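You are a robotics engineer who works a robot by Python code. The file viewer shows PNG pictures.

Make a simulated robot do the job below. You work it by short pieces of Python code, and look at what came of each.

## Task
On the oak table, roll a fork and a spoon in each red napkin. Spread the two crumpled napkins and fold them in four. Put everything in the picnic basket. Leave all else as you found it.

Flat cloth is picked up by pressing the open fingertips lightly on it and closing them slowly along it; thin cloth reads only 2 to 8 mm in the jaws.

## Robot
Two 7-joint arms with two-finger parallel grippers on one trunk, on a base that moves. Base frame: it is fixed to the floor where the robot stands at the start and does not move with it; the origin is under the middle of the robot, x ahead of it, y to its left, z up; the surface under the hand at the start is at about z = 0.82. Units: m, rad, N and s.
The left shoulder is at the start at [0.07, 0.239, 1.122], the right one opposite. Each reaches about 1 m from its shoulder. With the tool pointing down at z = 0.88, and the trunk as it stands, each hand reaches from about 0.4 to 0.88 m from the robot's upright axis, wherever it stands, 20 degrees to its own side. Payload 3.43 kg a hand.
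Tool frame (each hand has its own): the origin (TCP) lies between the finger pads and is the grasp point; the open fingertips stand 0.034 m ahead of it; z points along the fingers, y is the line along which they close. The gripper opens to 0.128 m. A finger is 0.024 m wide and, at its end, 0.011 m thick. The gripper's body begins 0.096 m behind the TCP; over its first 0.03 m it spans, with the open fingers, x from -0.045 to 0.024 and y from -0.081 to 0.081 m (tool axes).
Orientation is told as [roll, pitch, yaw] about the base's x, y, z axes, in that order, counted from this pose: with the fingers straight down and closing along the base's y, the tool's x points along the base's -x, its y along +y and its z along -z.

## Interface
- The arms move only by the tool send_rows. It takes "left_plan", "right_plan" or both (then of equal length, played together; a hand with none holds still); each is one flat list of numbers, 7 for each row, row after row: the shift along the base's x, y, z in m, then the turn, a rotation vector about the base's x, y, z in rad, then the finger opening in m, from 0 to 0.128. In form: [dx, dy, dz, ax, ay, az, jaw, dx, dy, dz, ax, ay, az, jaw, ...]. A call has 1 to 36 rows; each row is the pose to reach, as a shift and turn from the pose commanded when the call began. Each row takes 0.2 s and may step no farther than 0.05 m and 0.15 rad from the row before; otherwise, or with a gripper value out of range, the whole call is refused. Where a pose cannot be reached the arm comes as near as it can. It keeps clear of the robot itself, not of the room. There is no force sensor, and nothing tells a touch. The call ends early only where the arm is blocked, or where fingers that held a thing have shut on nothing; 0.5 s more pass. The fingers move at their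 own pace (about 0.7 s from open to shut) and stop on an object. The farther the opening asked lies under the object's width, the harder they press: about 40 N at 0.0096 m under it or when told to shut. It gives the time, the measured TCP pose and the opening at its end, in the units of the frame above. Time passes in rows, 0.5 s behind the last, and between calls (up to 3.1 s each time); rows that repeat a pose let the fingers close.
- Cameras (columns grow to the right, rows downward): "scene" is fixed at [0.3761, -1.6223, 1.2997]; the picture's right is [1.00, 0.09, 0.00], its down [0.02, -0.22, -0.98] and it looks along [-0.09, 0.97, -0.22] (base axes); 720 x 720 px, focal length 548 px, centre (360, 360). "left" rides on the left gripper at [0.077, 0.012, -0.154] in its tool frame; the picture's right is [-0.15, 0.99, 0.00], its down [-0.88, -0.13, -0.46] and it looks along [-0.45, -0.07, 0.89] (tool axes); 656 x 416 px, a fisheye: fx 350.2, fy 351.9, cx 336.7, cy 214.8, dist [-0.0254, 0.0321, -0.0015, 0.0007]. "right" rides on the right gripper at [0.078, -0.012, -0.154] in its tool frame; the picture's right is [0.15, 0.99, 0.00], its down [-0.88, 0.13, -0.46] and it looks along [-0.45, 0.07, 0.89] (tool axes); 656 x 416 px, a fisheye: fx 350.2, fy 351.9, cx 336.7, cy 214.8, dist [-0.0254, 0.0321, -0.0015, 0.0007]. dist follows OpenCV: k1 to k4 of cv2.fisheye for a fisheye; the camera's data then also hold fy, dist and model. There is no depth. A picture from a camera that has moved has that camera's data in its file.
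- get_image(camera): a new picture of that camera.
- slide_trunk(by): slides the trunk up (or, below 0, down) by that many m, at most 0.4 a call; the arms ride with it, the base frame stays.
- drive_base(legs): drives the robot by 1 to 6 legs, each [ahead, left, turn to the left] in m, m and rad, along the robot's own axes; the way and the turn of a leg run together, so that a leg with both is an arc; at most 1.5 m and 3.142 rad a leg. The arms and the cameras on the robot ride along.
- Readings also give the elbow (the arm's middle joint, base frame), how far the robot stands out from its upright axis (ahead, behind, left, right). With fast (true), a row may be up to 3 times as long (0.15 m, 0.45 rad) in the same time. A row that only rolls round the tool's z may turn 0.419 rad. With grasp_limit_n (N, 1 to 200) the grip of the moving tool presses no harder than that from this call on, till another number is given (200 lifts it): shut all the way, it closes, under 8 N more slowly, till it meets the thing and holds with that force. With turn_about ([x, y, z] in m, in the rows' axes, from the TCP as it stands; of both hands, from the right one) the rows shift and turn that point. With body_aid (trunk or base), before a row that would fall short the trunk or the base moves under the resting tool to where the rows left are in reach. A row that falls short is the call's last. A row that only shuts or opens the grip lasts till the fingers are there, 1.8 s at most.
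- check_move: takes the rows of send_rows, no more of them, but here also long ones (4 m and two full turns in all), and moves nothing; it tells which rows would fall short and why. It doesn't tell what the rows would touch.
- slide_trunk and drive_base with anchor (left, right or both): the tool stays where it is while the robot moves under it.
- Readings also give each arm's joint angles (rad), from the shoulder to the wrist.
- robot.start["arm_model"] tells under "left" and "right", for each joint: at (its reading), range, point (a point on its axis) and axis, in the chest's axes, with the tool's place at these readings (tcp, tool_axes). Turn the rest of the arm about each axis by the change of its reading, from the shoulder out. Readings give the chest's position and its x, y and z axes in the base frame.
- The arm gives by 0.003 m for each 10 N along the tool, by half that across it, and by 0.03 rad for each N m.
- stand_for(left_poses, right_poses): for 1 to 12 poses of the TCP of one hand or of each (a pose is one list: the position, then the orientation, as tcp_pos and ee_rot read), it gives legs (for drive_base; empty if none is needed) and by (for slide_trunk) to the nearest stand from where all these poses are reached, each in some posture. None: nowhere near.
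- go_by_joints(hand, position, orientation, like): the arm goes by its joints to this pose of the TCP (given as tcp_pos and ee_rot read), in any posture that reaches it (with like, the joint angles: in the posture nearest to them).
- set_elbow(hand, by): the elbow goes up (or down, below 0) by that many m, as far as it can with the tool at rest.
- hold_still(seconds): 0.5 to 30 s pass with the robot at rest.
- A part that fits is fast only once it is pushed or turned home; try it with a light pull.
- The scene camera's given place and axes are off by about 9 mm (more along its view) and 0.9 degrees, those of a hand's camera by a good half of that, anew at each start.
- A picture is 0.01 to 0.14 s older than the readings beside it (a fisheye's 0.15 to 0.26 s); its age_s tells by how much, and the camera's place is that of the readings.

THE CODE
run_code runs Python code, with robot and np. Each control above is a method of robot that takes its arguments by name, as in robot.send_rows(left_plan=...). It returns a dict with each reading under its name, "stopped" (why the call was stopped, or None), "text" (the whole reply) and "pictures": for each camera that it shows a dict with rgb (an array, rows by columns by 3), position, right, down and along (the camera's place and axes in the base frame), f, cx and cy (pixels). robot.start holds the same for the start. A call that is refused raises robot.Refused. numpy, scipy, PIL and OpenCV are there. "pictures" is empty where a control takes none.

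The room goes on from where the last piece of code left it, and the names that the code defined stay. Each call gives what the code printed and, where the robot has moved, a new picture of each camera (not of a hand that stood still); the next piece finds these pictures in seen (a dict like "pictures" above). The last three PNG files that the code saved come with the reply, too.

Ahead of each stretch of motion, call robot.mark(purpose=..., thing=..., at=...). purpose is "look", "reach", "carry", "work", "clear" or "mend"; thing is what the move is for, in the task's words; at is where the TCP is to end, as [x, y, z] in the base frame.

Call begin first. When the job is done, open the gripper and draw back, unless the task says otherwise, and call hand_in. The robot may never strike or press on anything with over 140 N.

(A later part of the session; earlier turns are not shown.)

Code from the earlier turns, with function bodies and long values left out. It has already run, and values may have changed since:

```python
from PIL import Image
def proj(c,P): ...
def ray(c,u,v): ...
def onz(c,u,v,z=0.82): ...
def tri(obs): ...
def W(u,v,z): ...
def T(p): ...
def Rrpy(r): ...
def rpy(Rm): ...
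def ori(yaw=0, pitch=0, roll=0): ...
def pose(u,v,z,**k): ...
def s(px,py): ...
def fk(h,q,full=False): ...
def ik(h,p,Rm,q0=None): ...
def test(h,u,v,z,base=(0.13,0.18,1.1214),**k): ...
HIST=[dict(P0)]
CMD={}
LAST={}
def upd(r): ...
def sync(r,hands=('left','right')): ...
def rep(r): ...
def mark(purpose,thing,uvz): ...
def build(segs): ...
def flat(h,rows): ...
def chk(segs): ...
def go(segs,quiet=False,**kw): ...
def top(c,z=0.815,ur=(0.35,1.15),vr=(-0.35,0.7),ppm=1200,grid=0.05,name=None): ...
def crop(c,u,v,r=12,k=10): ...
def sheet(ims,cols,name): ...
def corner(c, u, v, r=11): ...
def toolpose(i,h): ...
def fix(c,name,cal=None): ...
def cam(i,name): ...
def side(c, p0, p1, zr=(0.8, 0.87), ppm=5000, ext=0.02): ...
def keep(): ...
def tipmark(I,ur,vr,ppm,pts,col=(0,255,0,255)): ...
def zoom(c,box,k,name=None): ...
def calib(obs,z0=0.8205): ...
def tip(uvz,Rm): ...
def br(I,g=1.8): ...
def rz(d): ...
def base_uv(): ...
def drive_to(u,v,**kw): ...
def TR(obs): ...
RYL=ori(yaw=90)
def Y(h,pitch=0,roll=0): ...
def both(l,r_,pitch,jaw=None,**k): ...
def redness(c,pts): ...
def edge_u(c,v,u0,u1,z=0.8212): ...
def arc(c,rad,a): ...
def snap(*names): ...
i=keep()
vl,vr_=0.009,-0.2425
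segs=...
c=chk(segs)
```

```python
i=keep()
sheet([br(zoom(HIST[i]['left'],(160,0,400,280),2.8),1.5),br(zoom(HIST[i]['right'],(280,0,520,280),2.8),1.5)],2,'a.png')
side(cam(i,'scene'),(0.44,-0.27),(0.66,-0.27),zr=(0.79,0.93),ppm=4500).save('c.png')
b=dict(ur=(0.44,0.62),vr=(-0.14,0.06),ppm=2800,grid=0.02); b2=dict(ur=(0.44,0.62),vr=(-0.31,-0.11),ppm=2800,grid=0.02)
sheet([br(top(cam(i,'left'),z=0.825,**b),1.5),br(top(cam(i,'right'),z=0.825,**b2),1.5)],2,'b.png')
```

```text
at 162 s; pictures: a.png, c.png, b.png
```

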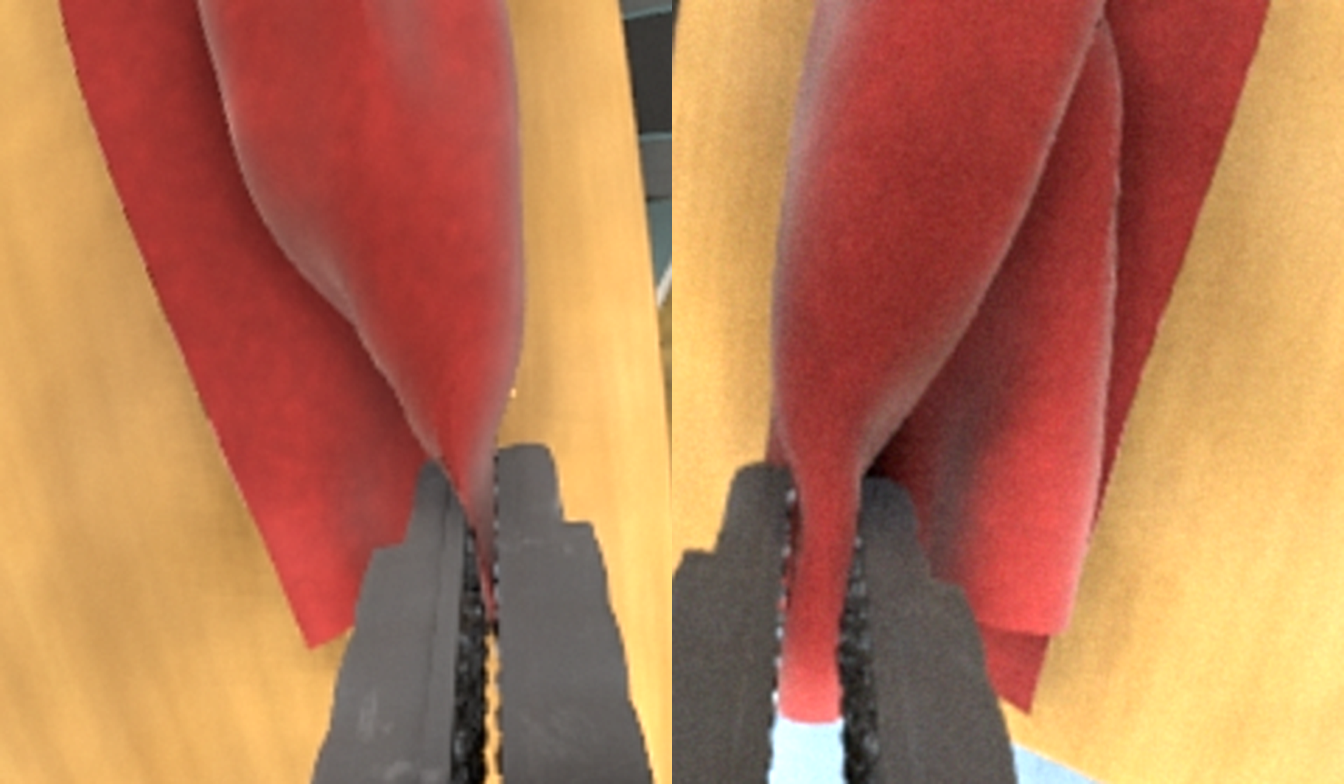

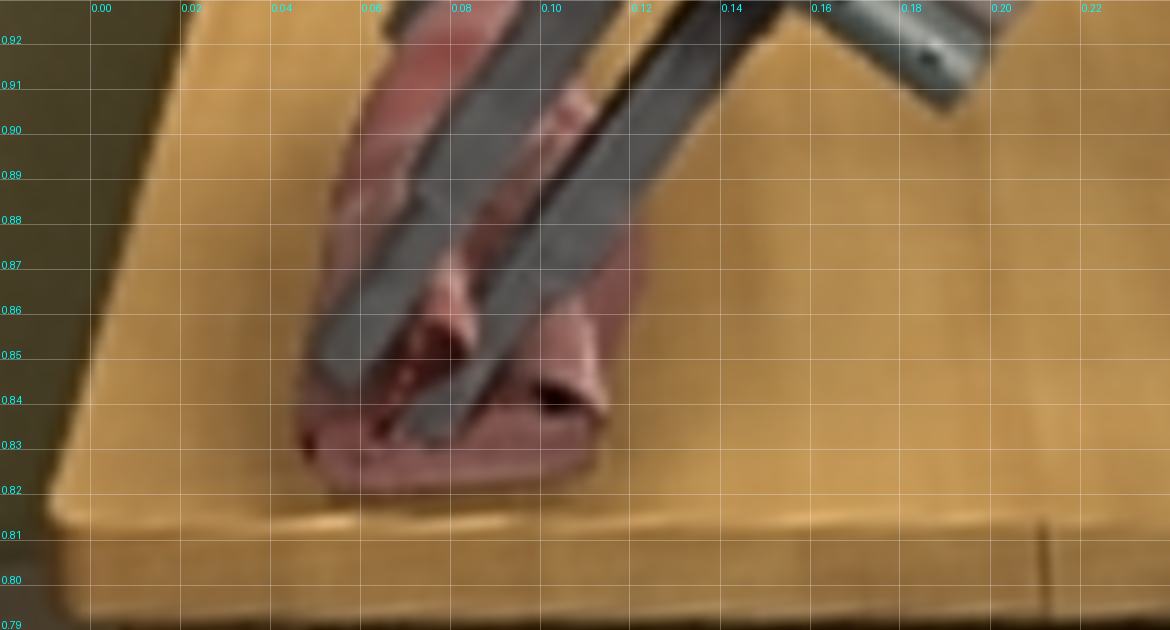

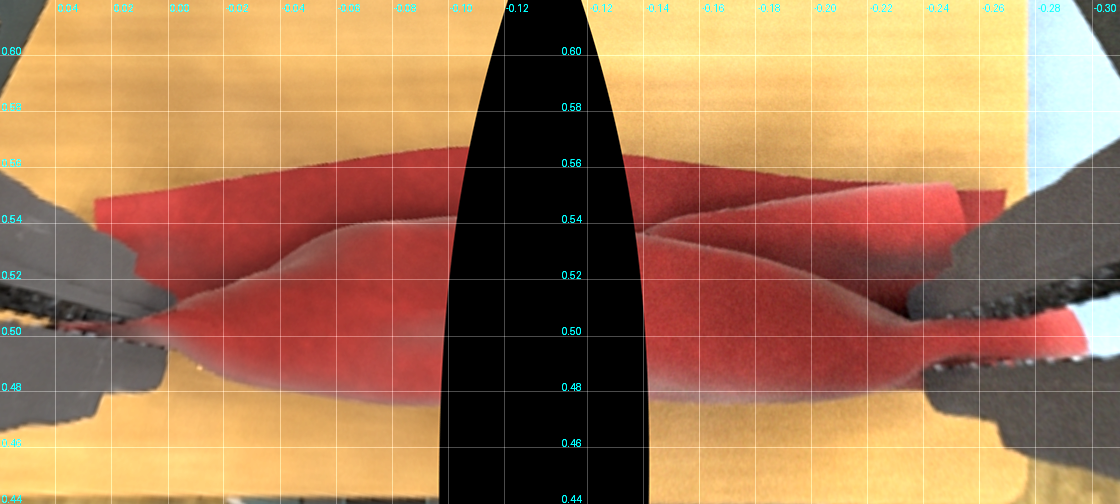

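```python
segs=[both((0.520,vl,0.839),(0.520,vr_,0.842),46,step=0.008),
      both((0.540,vl,0.836),(0.540,vr_,0.841),54,step=0.008),
      both((0.543,vl,0.841),(0.543,vr_,0.845),52,0.022,n=2),
      both((0.575,vl+0.004,0.858),(0.575,vr_-0.004,0.861),44,0.026,n=3)]
s2=[both((0.58,0.0,0.90),(0.58,-0.24,0.90),15,0.035),both((0.55,-0.01,0.925),(0.55,-0.235,0.925),0,0.04)]
c=chk(segs+s2)
if 'every row' in c['text']:
    r=go(segs,quiet=True); mark('clear','right red napkin',(0.55,-0.01,0.96)); r=go(s2)
```

```text
17 rows: every row is in reach
t 166.9 stopped: None
left uvz [ 0.549  -0.0116  0.9597] err mm [-1.  -1.6  0.7] rot err [-0.    -0.002 -0.   ] jaw 0.0409 q [ 1.87  0.41 -2.11  1.97 -1.46  1.09 -0.11]
right uvz [ 0.5493 -0.2363  0.959 ] err mm [-0.7 -1.3 -0. ] rot err [-0.  0.  0.] jaw 0.0409 q [ 1.86  0.52 -2.1   2.01 -1.5   1.12 -0.16]
at 167 s; pictures: scene, right, left
```

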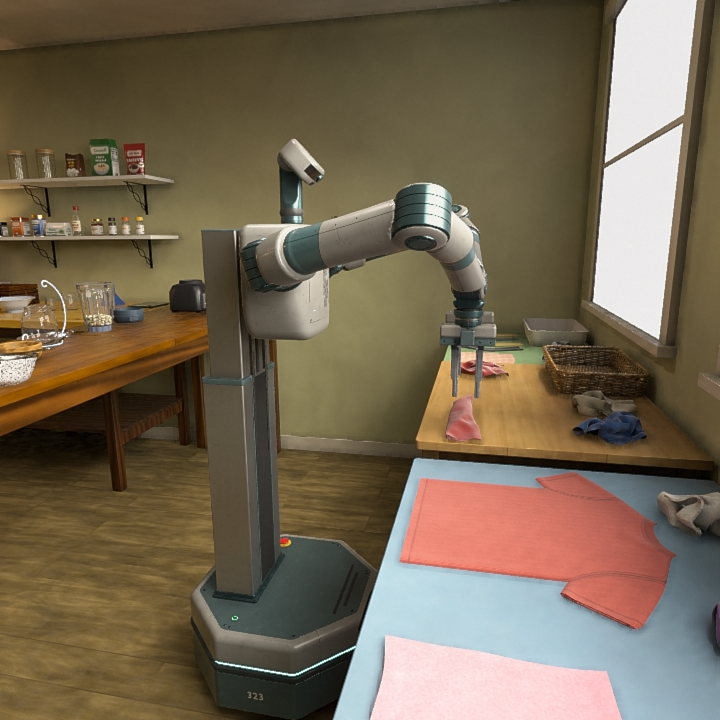

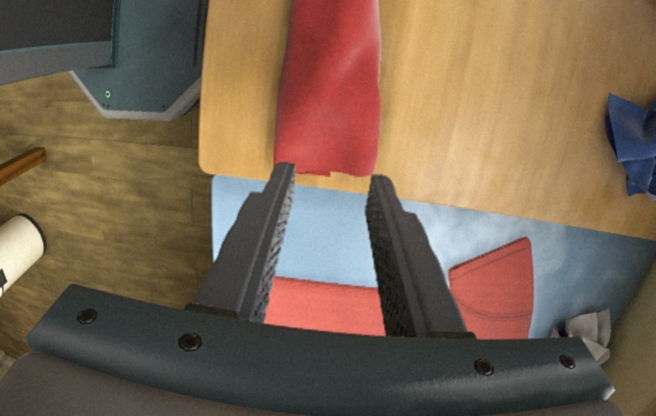

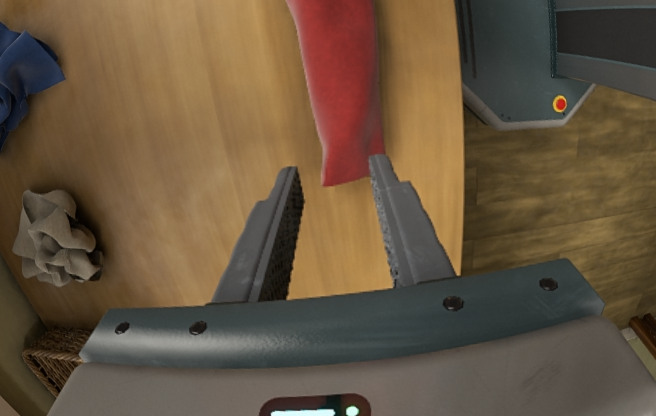

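```python
i=keep(); iR1=i
b=dict(ur=(0.44,0.64),vr=(-0.15,0.06),ppm=2800,grid=0.02); b2=dict(ur=(0.44,0.64),vr=(-0.31,-0.10),ppm=2800,grid=0.02)
sheet([br(top(cam(i,'left'),z=0.832,**b),1.4),br(top(cam(i,'right'),z=0.828,**b2),1.3)],2,'b.png')
side(cam(i,'scene'),(0.44,-0.27),(0.66,-0.27),zr=(0.79,0.93),ppm=4500).save('c.png')
```

```text
at 167 s; pictures: b.png, c.png
```

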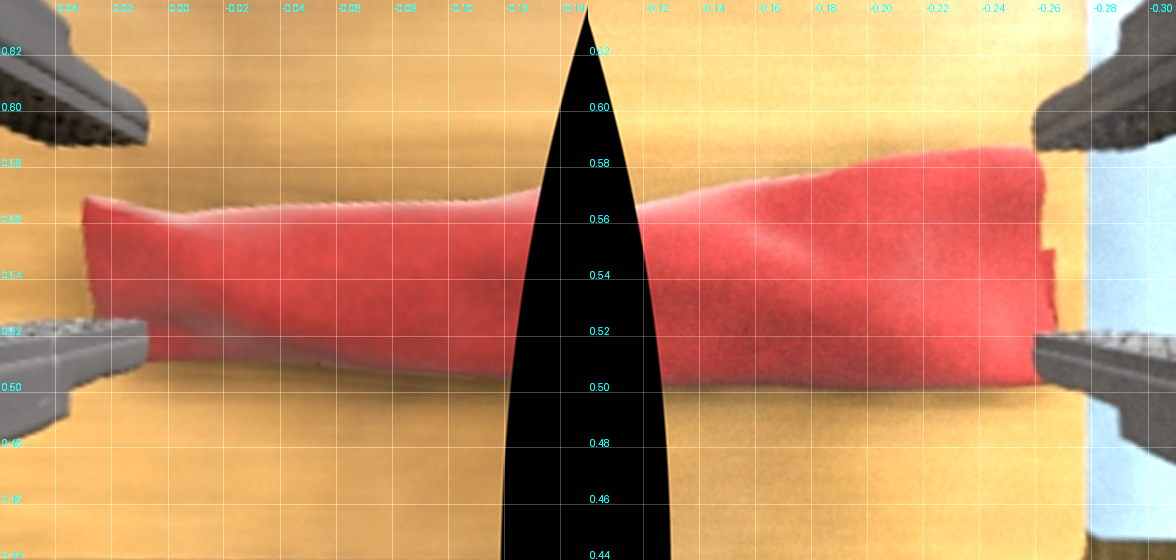

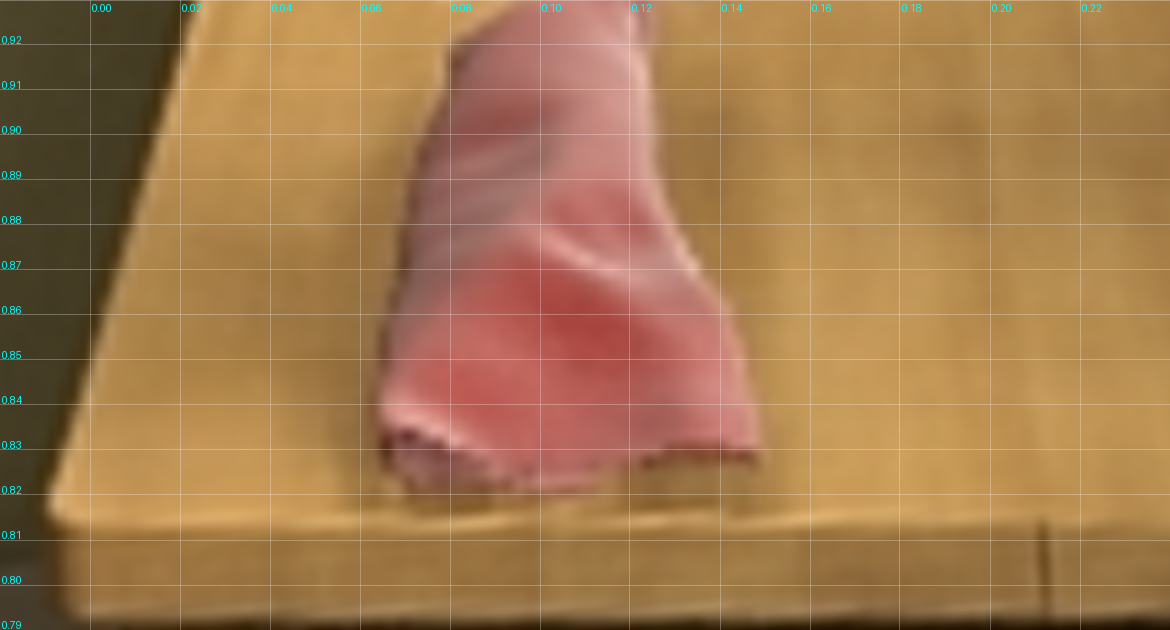

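```python
mark('mend','left red napkin',(0.665,0.57,0.93))
r=drive_to(0.03,0.35)
r=go([both((0.66,0.60,0.915),(0.665,0.385,0.915),0,0.04)])
```

```text
t 169.8 stopped: None
left uvz [0.5601 0.4417 0.9597] err mm [0. 0. 0.] rot err [0. 0. 0.] jaw 0.0409 q [ 1.87  0.41 -2.11  1.97 -1.46  1.09 -0.11]
right uvz [0.5597 0.2166 0.9586] err mm [0. 0. 0.] rot err [0. 0. 0.] jaw 0.0409 q [ 1.86  0.52 -2.1   2.01 -1.5   1.12 -0.16]
base (array([0.02721062, 0.35422873]), -0.129)
t 171.4 stopped: None
left uvz [0.6595 0.6025 0.9485] err mm [-0.5  2.5 -0.5] rot err [-0.004  0.    -0.001] jaw 0.0409 q [ 1.83  0.66 -2.14  1.7  -1.4   1.14 -0.63]
right uvz [0.6647 0.3872 0.9489] err mm [-0.3  2.2 -0.1] rot err [-0.002  0.003 -0.004] jaw 0.0409 q [ 1.73  0.1  -1.99  1.41 -1.34  1.21 -0.34]
at 171 s; pictures: scene, right, left
```

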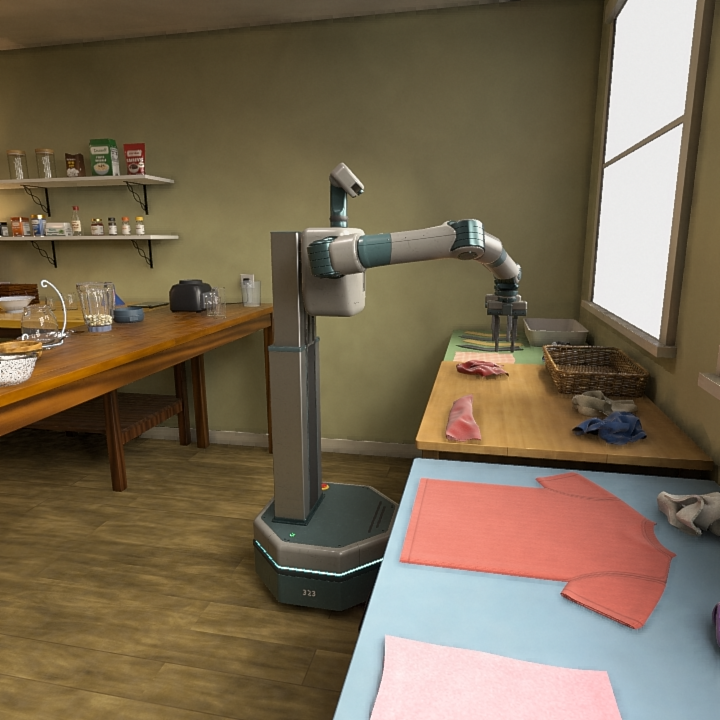

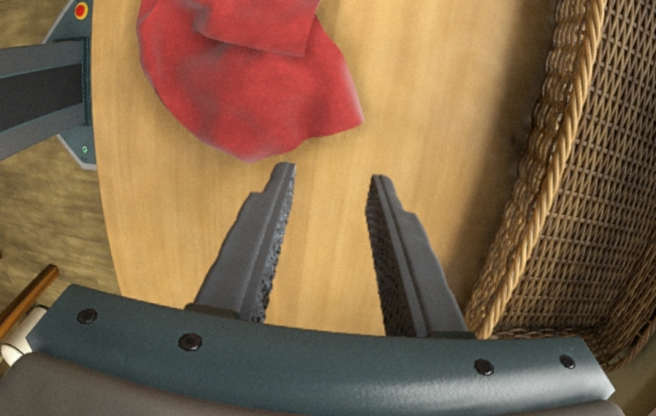

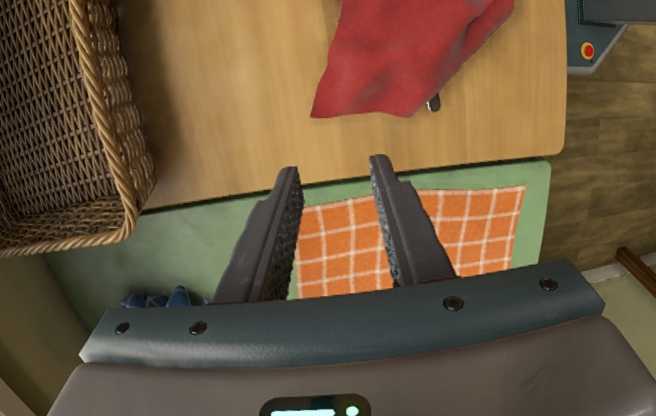

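```python
i=keep()
for h in CMD: CMD[h][0]=np.array(LAST[h+'_tcp_pos'])
b=dict(ur=(0.48,0.72),vr=(0.44,0.64),ppm=3200,grid=0.02); b2=dict(ur=(0.48,0.72),vr=(0.33,0.53),ppm=3200,grid=0.02)
sheet([br(top(cam(i,'left'),z=0.823,**b),1.5),br(top(cam(i,'right'),z=0.823,**b2),1.2)],2,'b.png')
zoom(HIST[i]['scene'],(445,352,525,388),14,'c.png')
sheet([br(zoom(HIST[i]['left'],(290,0,530,140),4),1.5),zoom(HIST[i]['right'],(125,0,385,170),3.7)],1,'a.png')
```

```text
at 171 s; pictures: b.png, c.png, a.png
```

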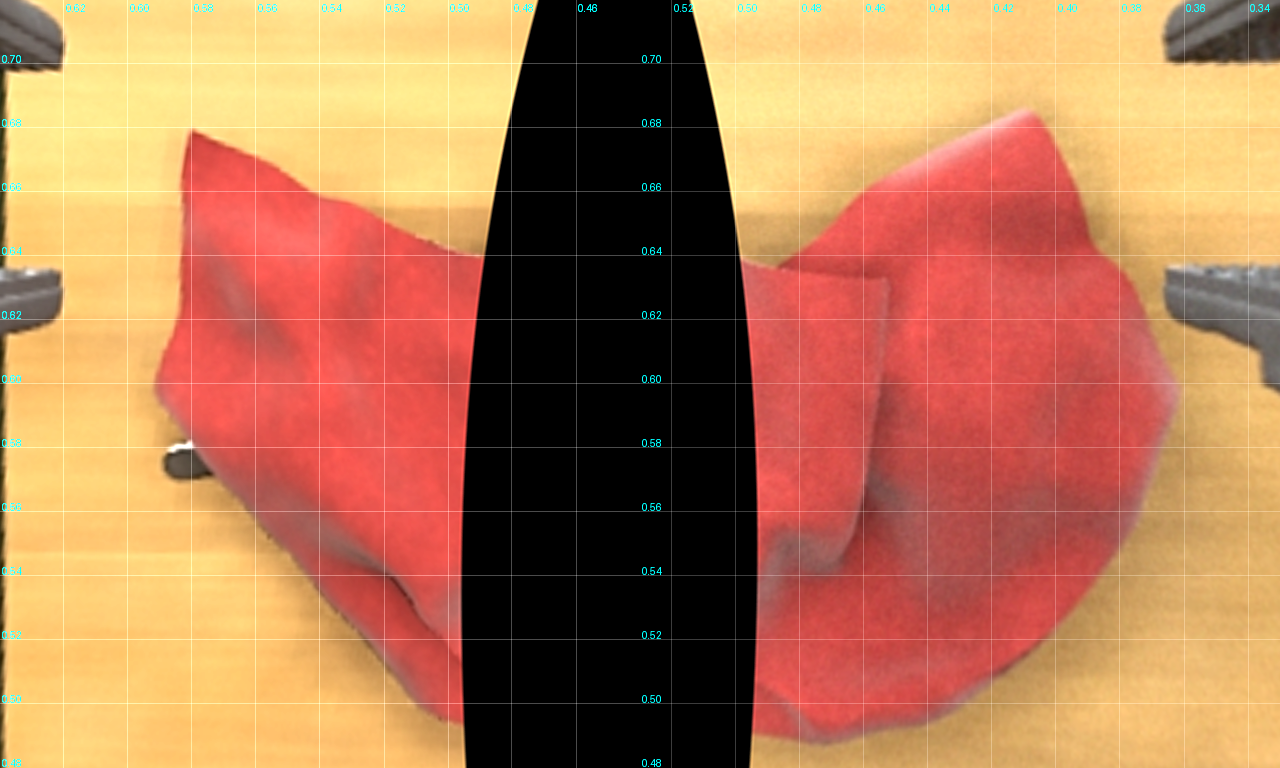

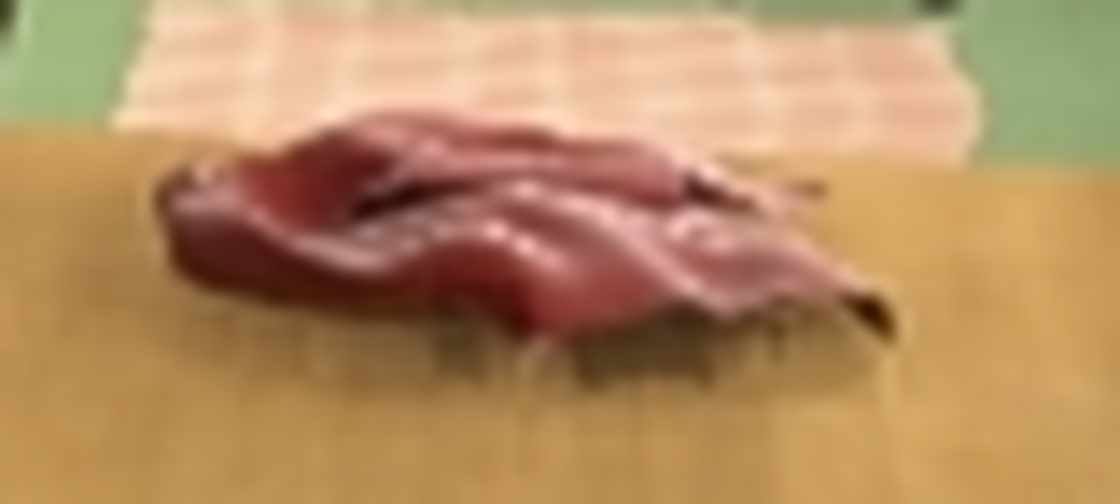

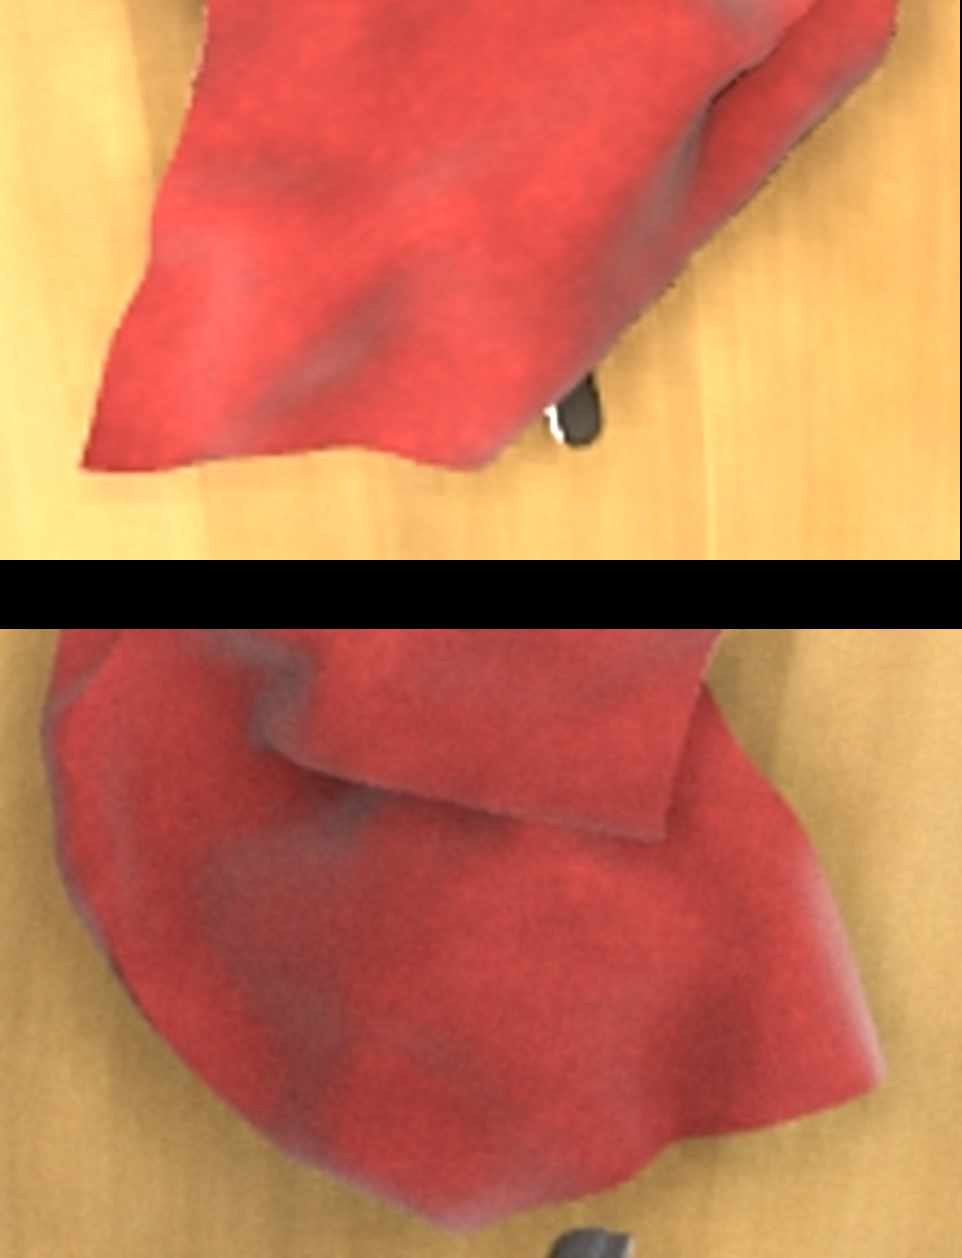

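```python
mark('reach','left red napkin',(0.67,0.566,0.852))
RRc=ori(yaw=-68)
segs=[dict(left=((0.6705,0.566,0.868),RYL,0.038),right=((0.66,0.35,0.93),ori(yaw=-78),0.038),step=0.028),
      dict(left=((0.6705,0.566,0.852),None,None),step=0.008),
      dict(left=(None,None,None)),
      dict(left=((0.6525,0.566,0.852),None,0.0),n=8)]
s2=[dict(left=(tip((0.655,0.575,0.835),Y('left',0,-4)),Y('left',0,-4),None),n=2),
    dict(left=(tip((0.665,0.612,0.85),Y('left',0,-14)),Y('left',0,-14),None),right=((0.668,0.41,0.895),RRc,0.036),step=0.015)]
c=chk(segs+s2); r=go(segs,grasp_limit_n=25)
if r['left_grip_width']>0.0008 and 'every row' in c['text']: r=go(s2)
```

```text
22 rows: every row is in reach
t 175.5 stopped: None
left uvz [0.6547 0.565  0.8549] err mm [ 2.2 -1.   2.9] rot err [-0.005 -0.004 -0.003] jaw 0.0 q [ 1.68  0.56 -2.17  1.65 -1.52  1.01 -0.53]
right uvz [0.6603 0.3497 0.9303] err mm [ 0.3 -0.3  0.3] rot err [-0.003  0.003 -0.001] jaw 0.038 q [ 1.71  0.18 -2.    1.48 -1.39  1.19 -0.54]
at 176 s; pictures: scene, right, left
```

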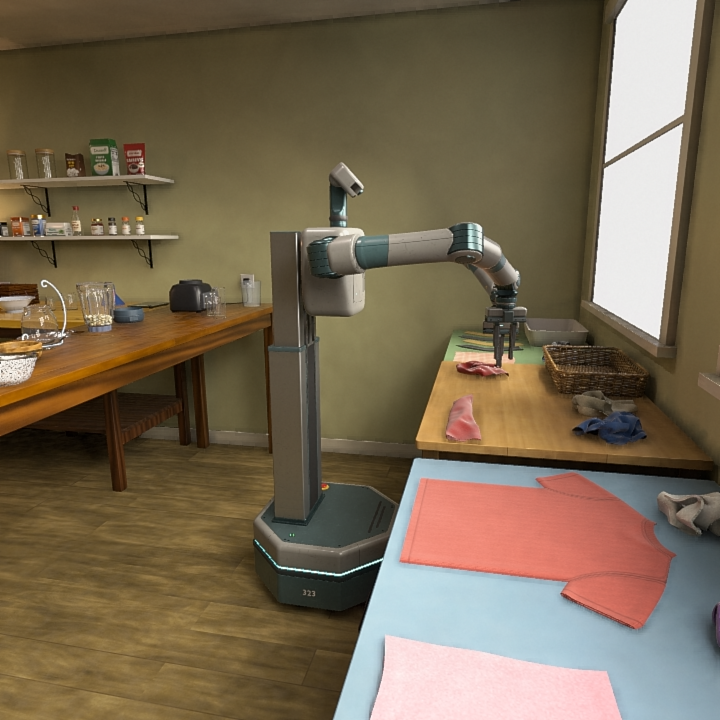

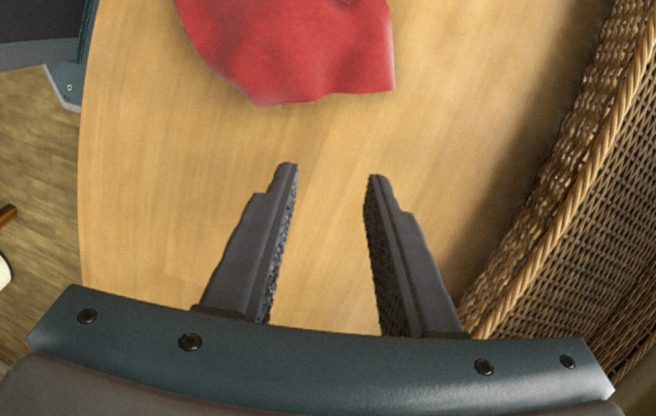

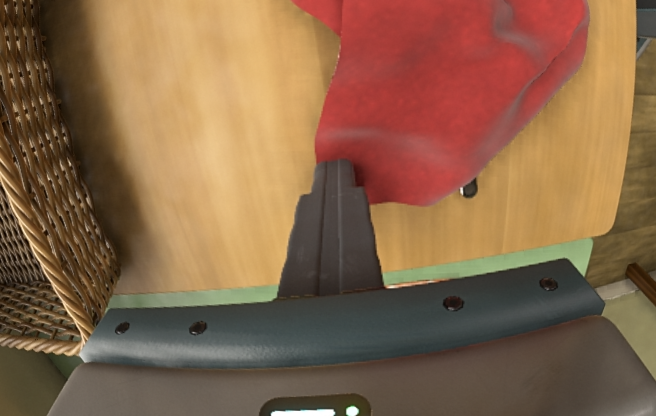

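```python
mark('mend','left red napkin',(0.69,0.59,0.853))
r=go([dict(left=((0.6545,0.566,0.8535),None,0.0)),dict(left=((0.688,0.588,0.8535),None,0.0),step=0.01),
      dict(left=((0.688,0.588,0.866),None,0.0),step=0.013),
      dict(left=((0.695,0.585,0.885),ori(yaw=75),0.05),right=((0.665,0.375,0.91),RRc,0.046))])
```

```text
t 178.6 stopped: None
left uvz [0.696  0.5832 0.8849] err mm [ 1.  -1.8 -0.1] rot err [0.002 0.001 0.   ] jaw 0.0502 q [ 1.7   0.56 -2.13  1.51 -1.43  1.09 -0.94]
right uvz [0.6655 0.3745 0.9099] err mm [ 0.5 -0.5 -0.1] rot err [-0.004  0.003  0.002] jaw 0.0459 q [ 1.66  0.13 -1.99  1.41 -1.41  1.19 -0.72]
at 179 s; pictures: scene, right, left
```

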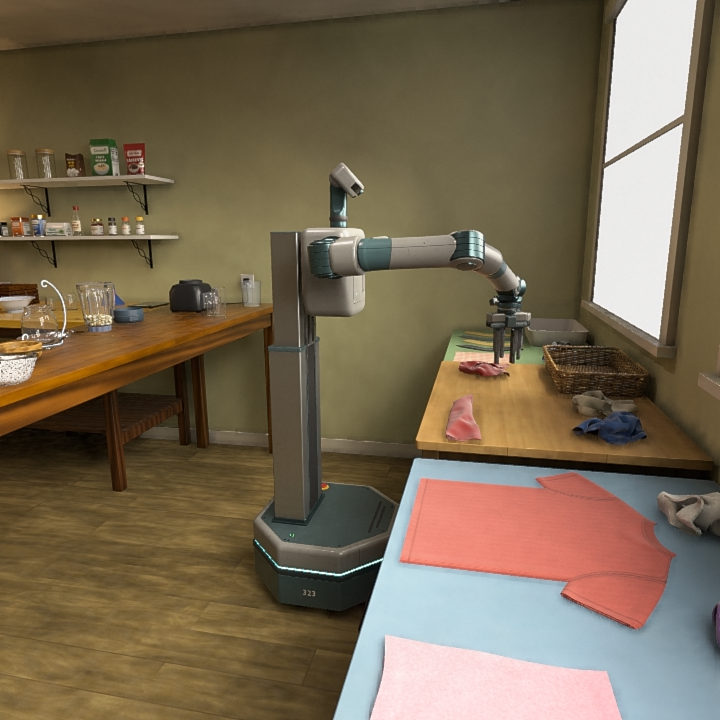

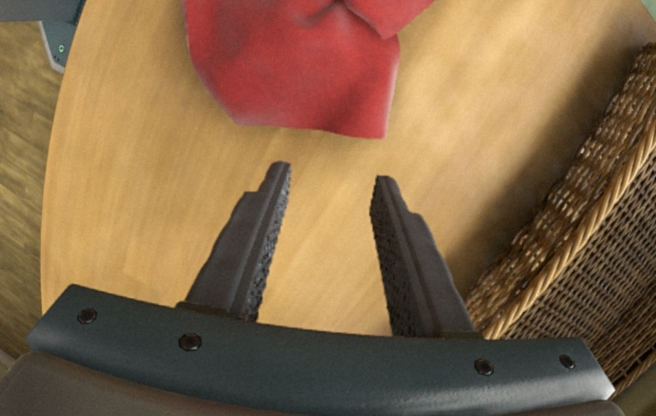

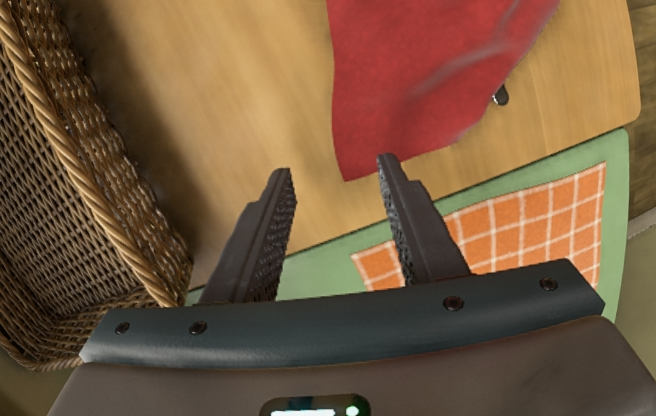

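```python
i=keep()
b=dict(ur=(0.52,0.74),vr=(0.46,0.65),ppm=3200,grid=0.02); b2=dict(ur=(0.52,0.74),vr=(0.33,0.53),ppm=3200,grid=0.02)
sheet([br(top(cam(i,'left'),z=0.822,**b),1.5),br(top(cam(i,'right'),z=0.824,**b2),1.2)],2,'b.png')
```

```text
at 179 s; pictures: b.png
```

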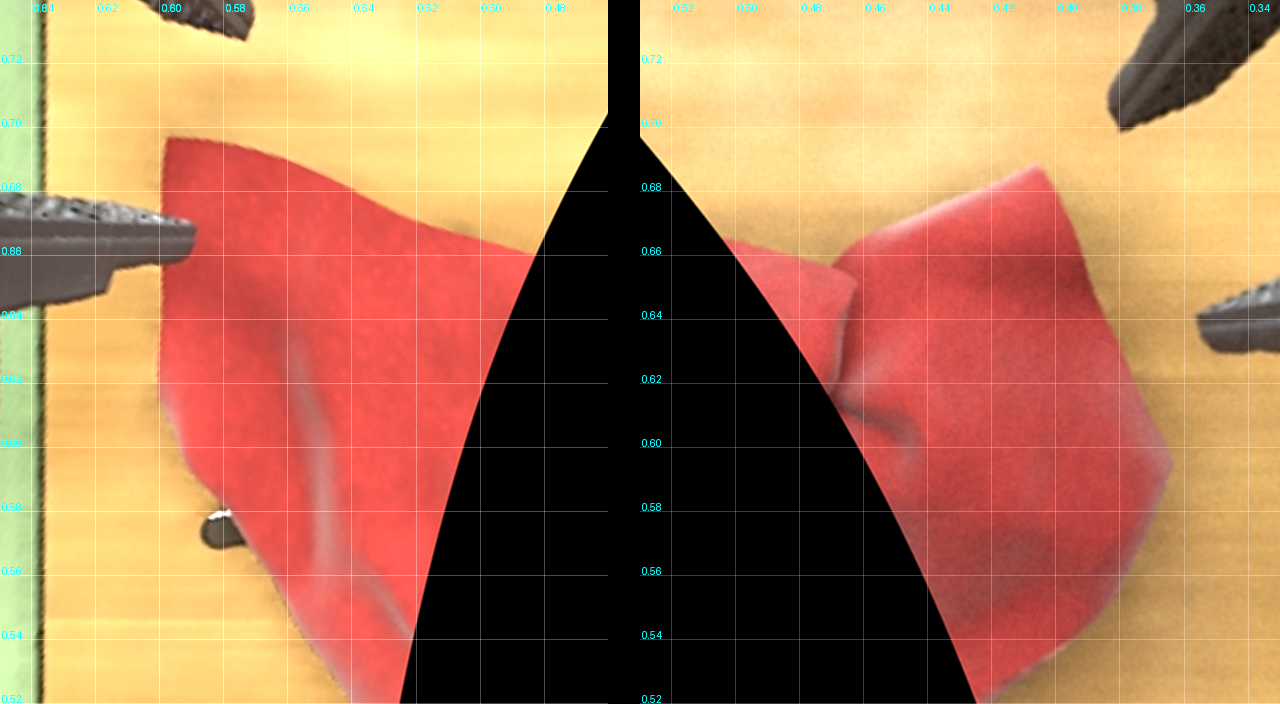

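```python
RLc=ori(yaw=82); RRc=ori(yaw=-67)
segs=[dict(left=((0.681,0.5825,0.864),RLc,0.044),step=0.015),
      dict(left=((0.681,0.5825,0.852),None,None),step=0.007),
      dict(left=(None,None,None)),
      dict(left=((0.660,0.5855,0.852),None,0.0),n=8)]
s2=[dict(left=(tip((0.662,0.59,0.835),Y('left',0,-6)),Y('left',0,-6),None),n=2),
    dict(left=(tip((0.665,0.612,0.845),Y('left',0,-16)),Y('left',0,-16),None),right=((0.672,0.417,0.866),RRc,0.04),step=0.015),
    dict(right=((0.672,0.417,0.852),None,None),step=0.007),dict(right=(None,None,None)),
    dict(right=((0.6545,0.4097,0.852),None,0.0),n=8)]
c=chk(segs+s2); r=go(segs,grasp_limit_n=25)
if r['left_grip_width']>0.0008 and 'every row' in c['text']: r=go(s2)
```

```text
31 rows: every row is in reach
t 181.7 stopped: None
left uvz [0.6626 0.583  0.8549] err mm [ 2.6 -2.5  2.9] rot err [-0.002 -0.003 -0.002] jaw 0.002 q [ 1.68  0.58 -2.17  1.62 -1.5   1.02 -0.72]
right uvz [0.6654 0.3743 0.9101] err mm [ 0.4 -0.7  0.1] rot err [-0.003  0.003  0.002] jaw 0.0459 q [ 1.66  0.12 -1.99  1.41 -1.41  1.18 -0.72]
t 186.0 stopped: None
left uvz [0.6653 0.6199 0.8782] err mm [ 0.3 -1.5  0.5] rot err [-0.002 -0.003 -0.003] jaw 0.002 q [ 1.64  0.78 -2.07  1.59 -1.28  0.94 -0.92]
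right uvz [0.6584 0.4114 0.8615] err mm [3.9 1.7 9.5] rot err [ 0.007 -0.005 -0.005] jaw 0.0092 q [ 1.59  0.04 -2.03  1.33 -1.44  1.13 -0.71]
at 186 s; pictures: scene, right, left
```

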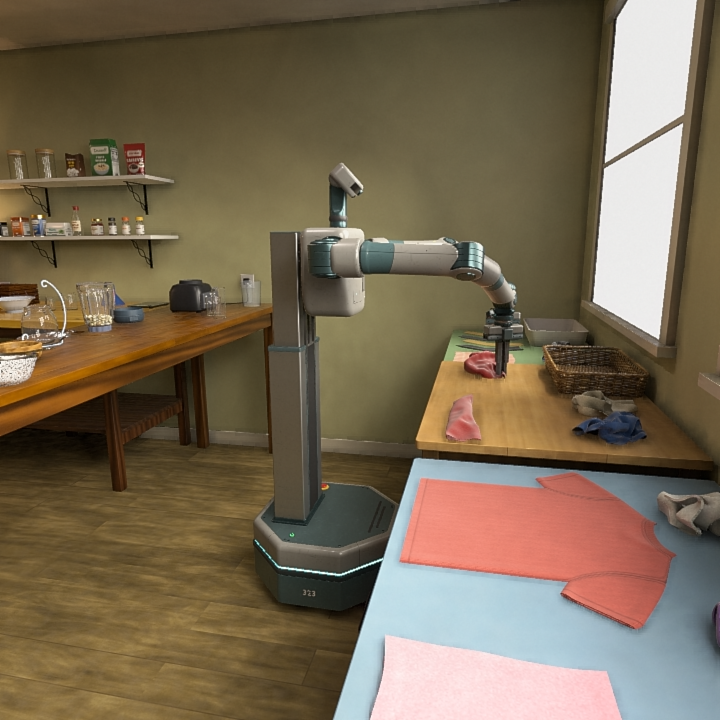

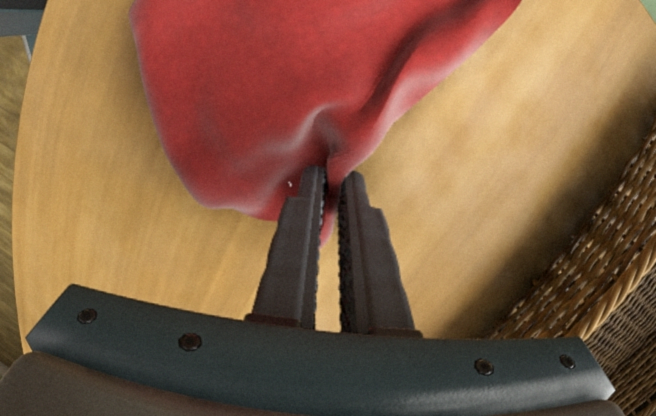

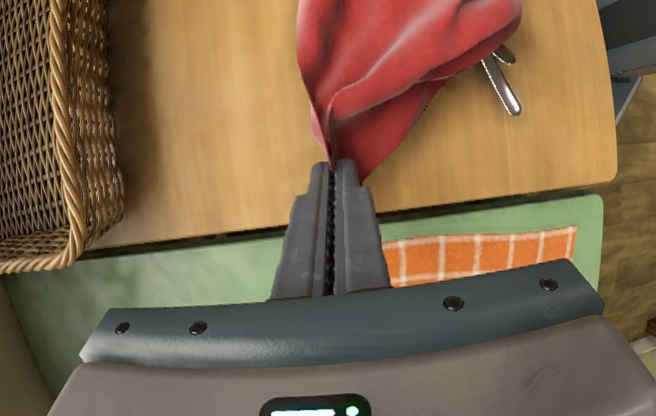

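```python
i=keep()
sheet([br(zoom(HIST[i]['right'],(200,60,440,270),3),1.4),br(zoom(HIST[i]['left'],(290,0,530,210),3),1.3)],2,'a.png')
zoom(HIST[i]['scene'],(450,340,530,388),14,'c.png')
b=dict(ur=(0.50,0.74),vr=(0.46,0.65),ppm=3000,grid=0.02); b2=dict(ur=(0.50,0.74),vr=(0.33,0.53),ppm=3000,grid=0.02)
sheet([br(top(cam(i,'left'),z=0.825,**b),1.3),br(top(cam(i,'right'),z=0.83,**b2),1.3)],2,'b.png')
```

```text
at 186 s; pictures: a.png, c.png, b.png
```

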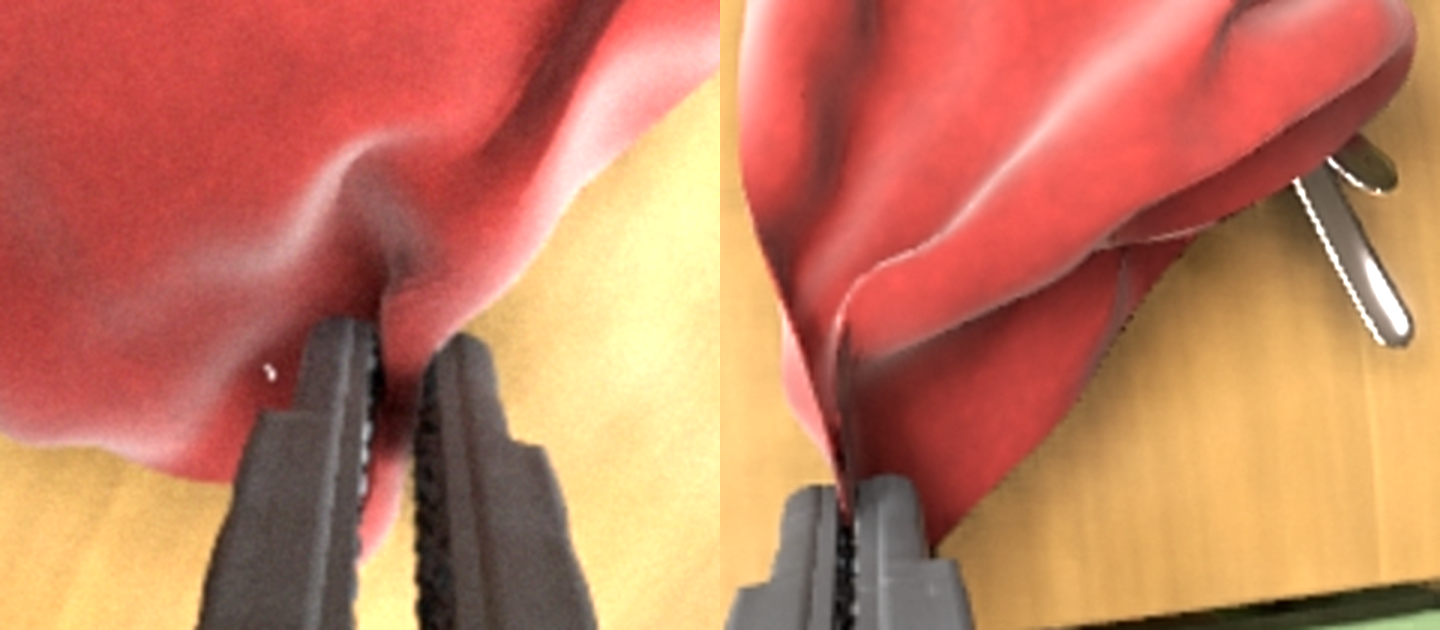

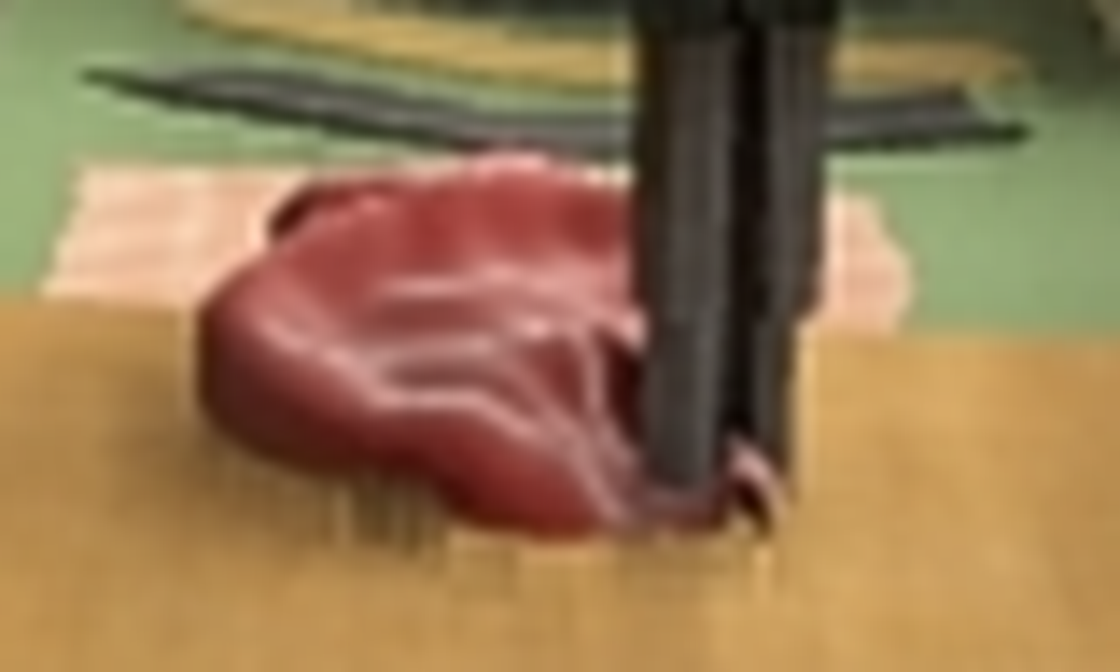

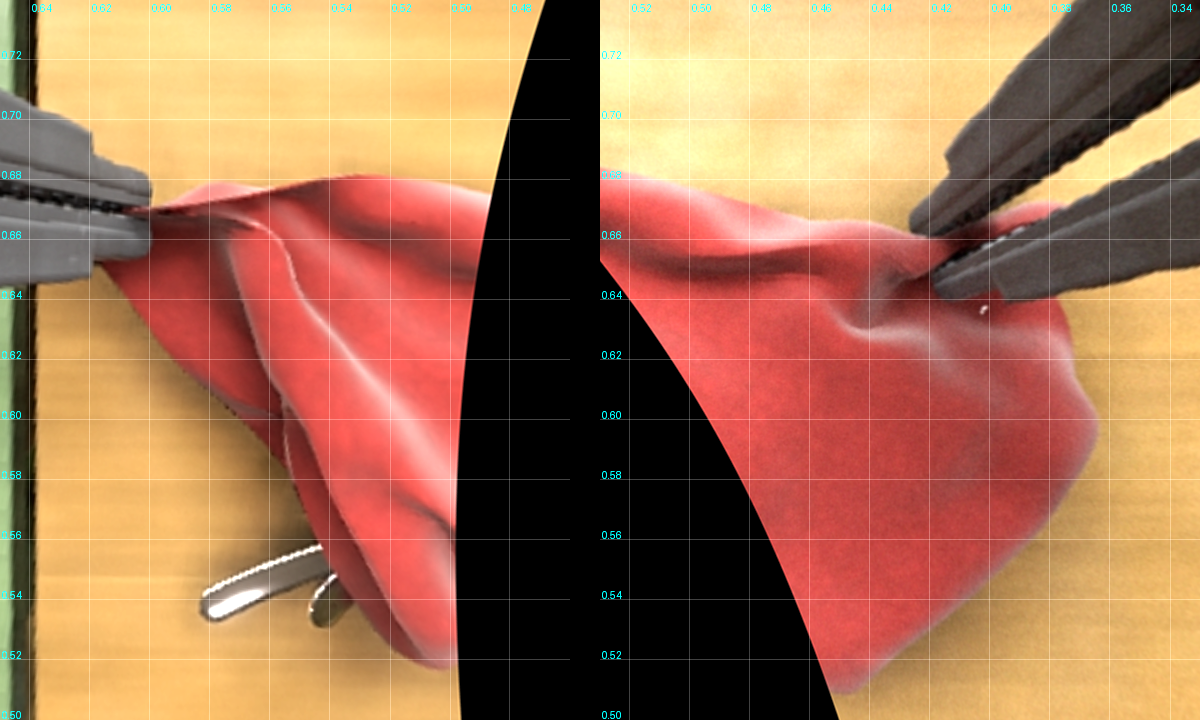

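```python
snap('scene','left','right')
i=keep(); print(i)
sheet([br(Image.fromarray(seen['left']['rgb']),1.3).resize((984,624)),br(Image.fromarray(seen['right']['rgb']),1.3).resize((984,624))],1,'/tmp/a.png')
Image.fromarray(seen['scene']['rgb']).save('/tmp/b.png')
zoom(seen['scene'],(380,330,620,450),5,'/tmp/c.png')
print(LAST.keys())
```

```text
38
dict_keys(['stopped', 'text', 'clock', 'left_tcp_pos', 'left_ee_rot', 'left_grip_width', 'left_joint angles', 'left_elbow', 'right_tcp_pos', 'right_ee_rot', 'right_grip_width', 'right_joint angles', 'right_elbow', 'trunk travel left (down, up)', 'robot x, y, heading', 'stands out', 'chest position', 'chest axes', 'arm_model', "left joints allow a turn about the tool's z of", "right joints allow a turn about the tool's z of"])
at 190 s; pictures: a.png, b.png, c.png
```

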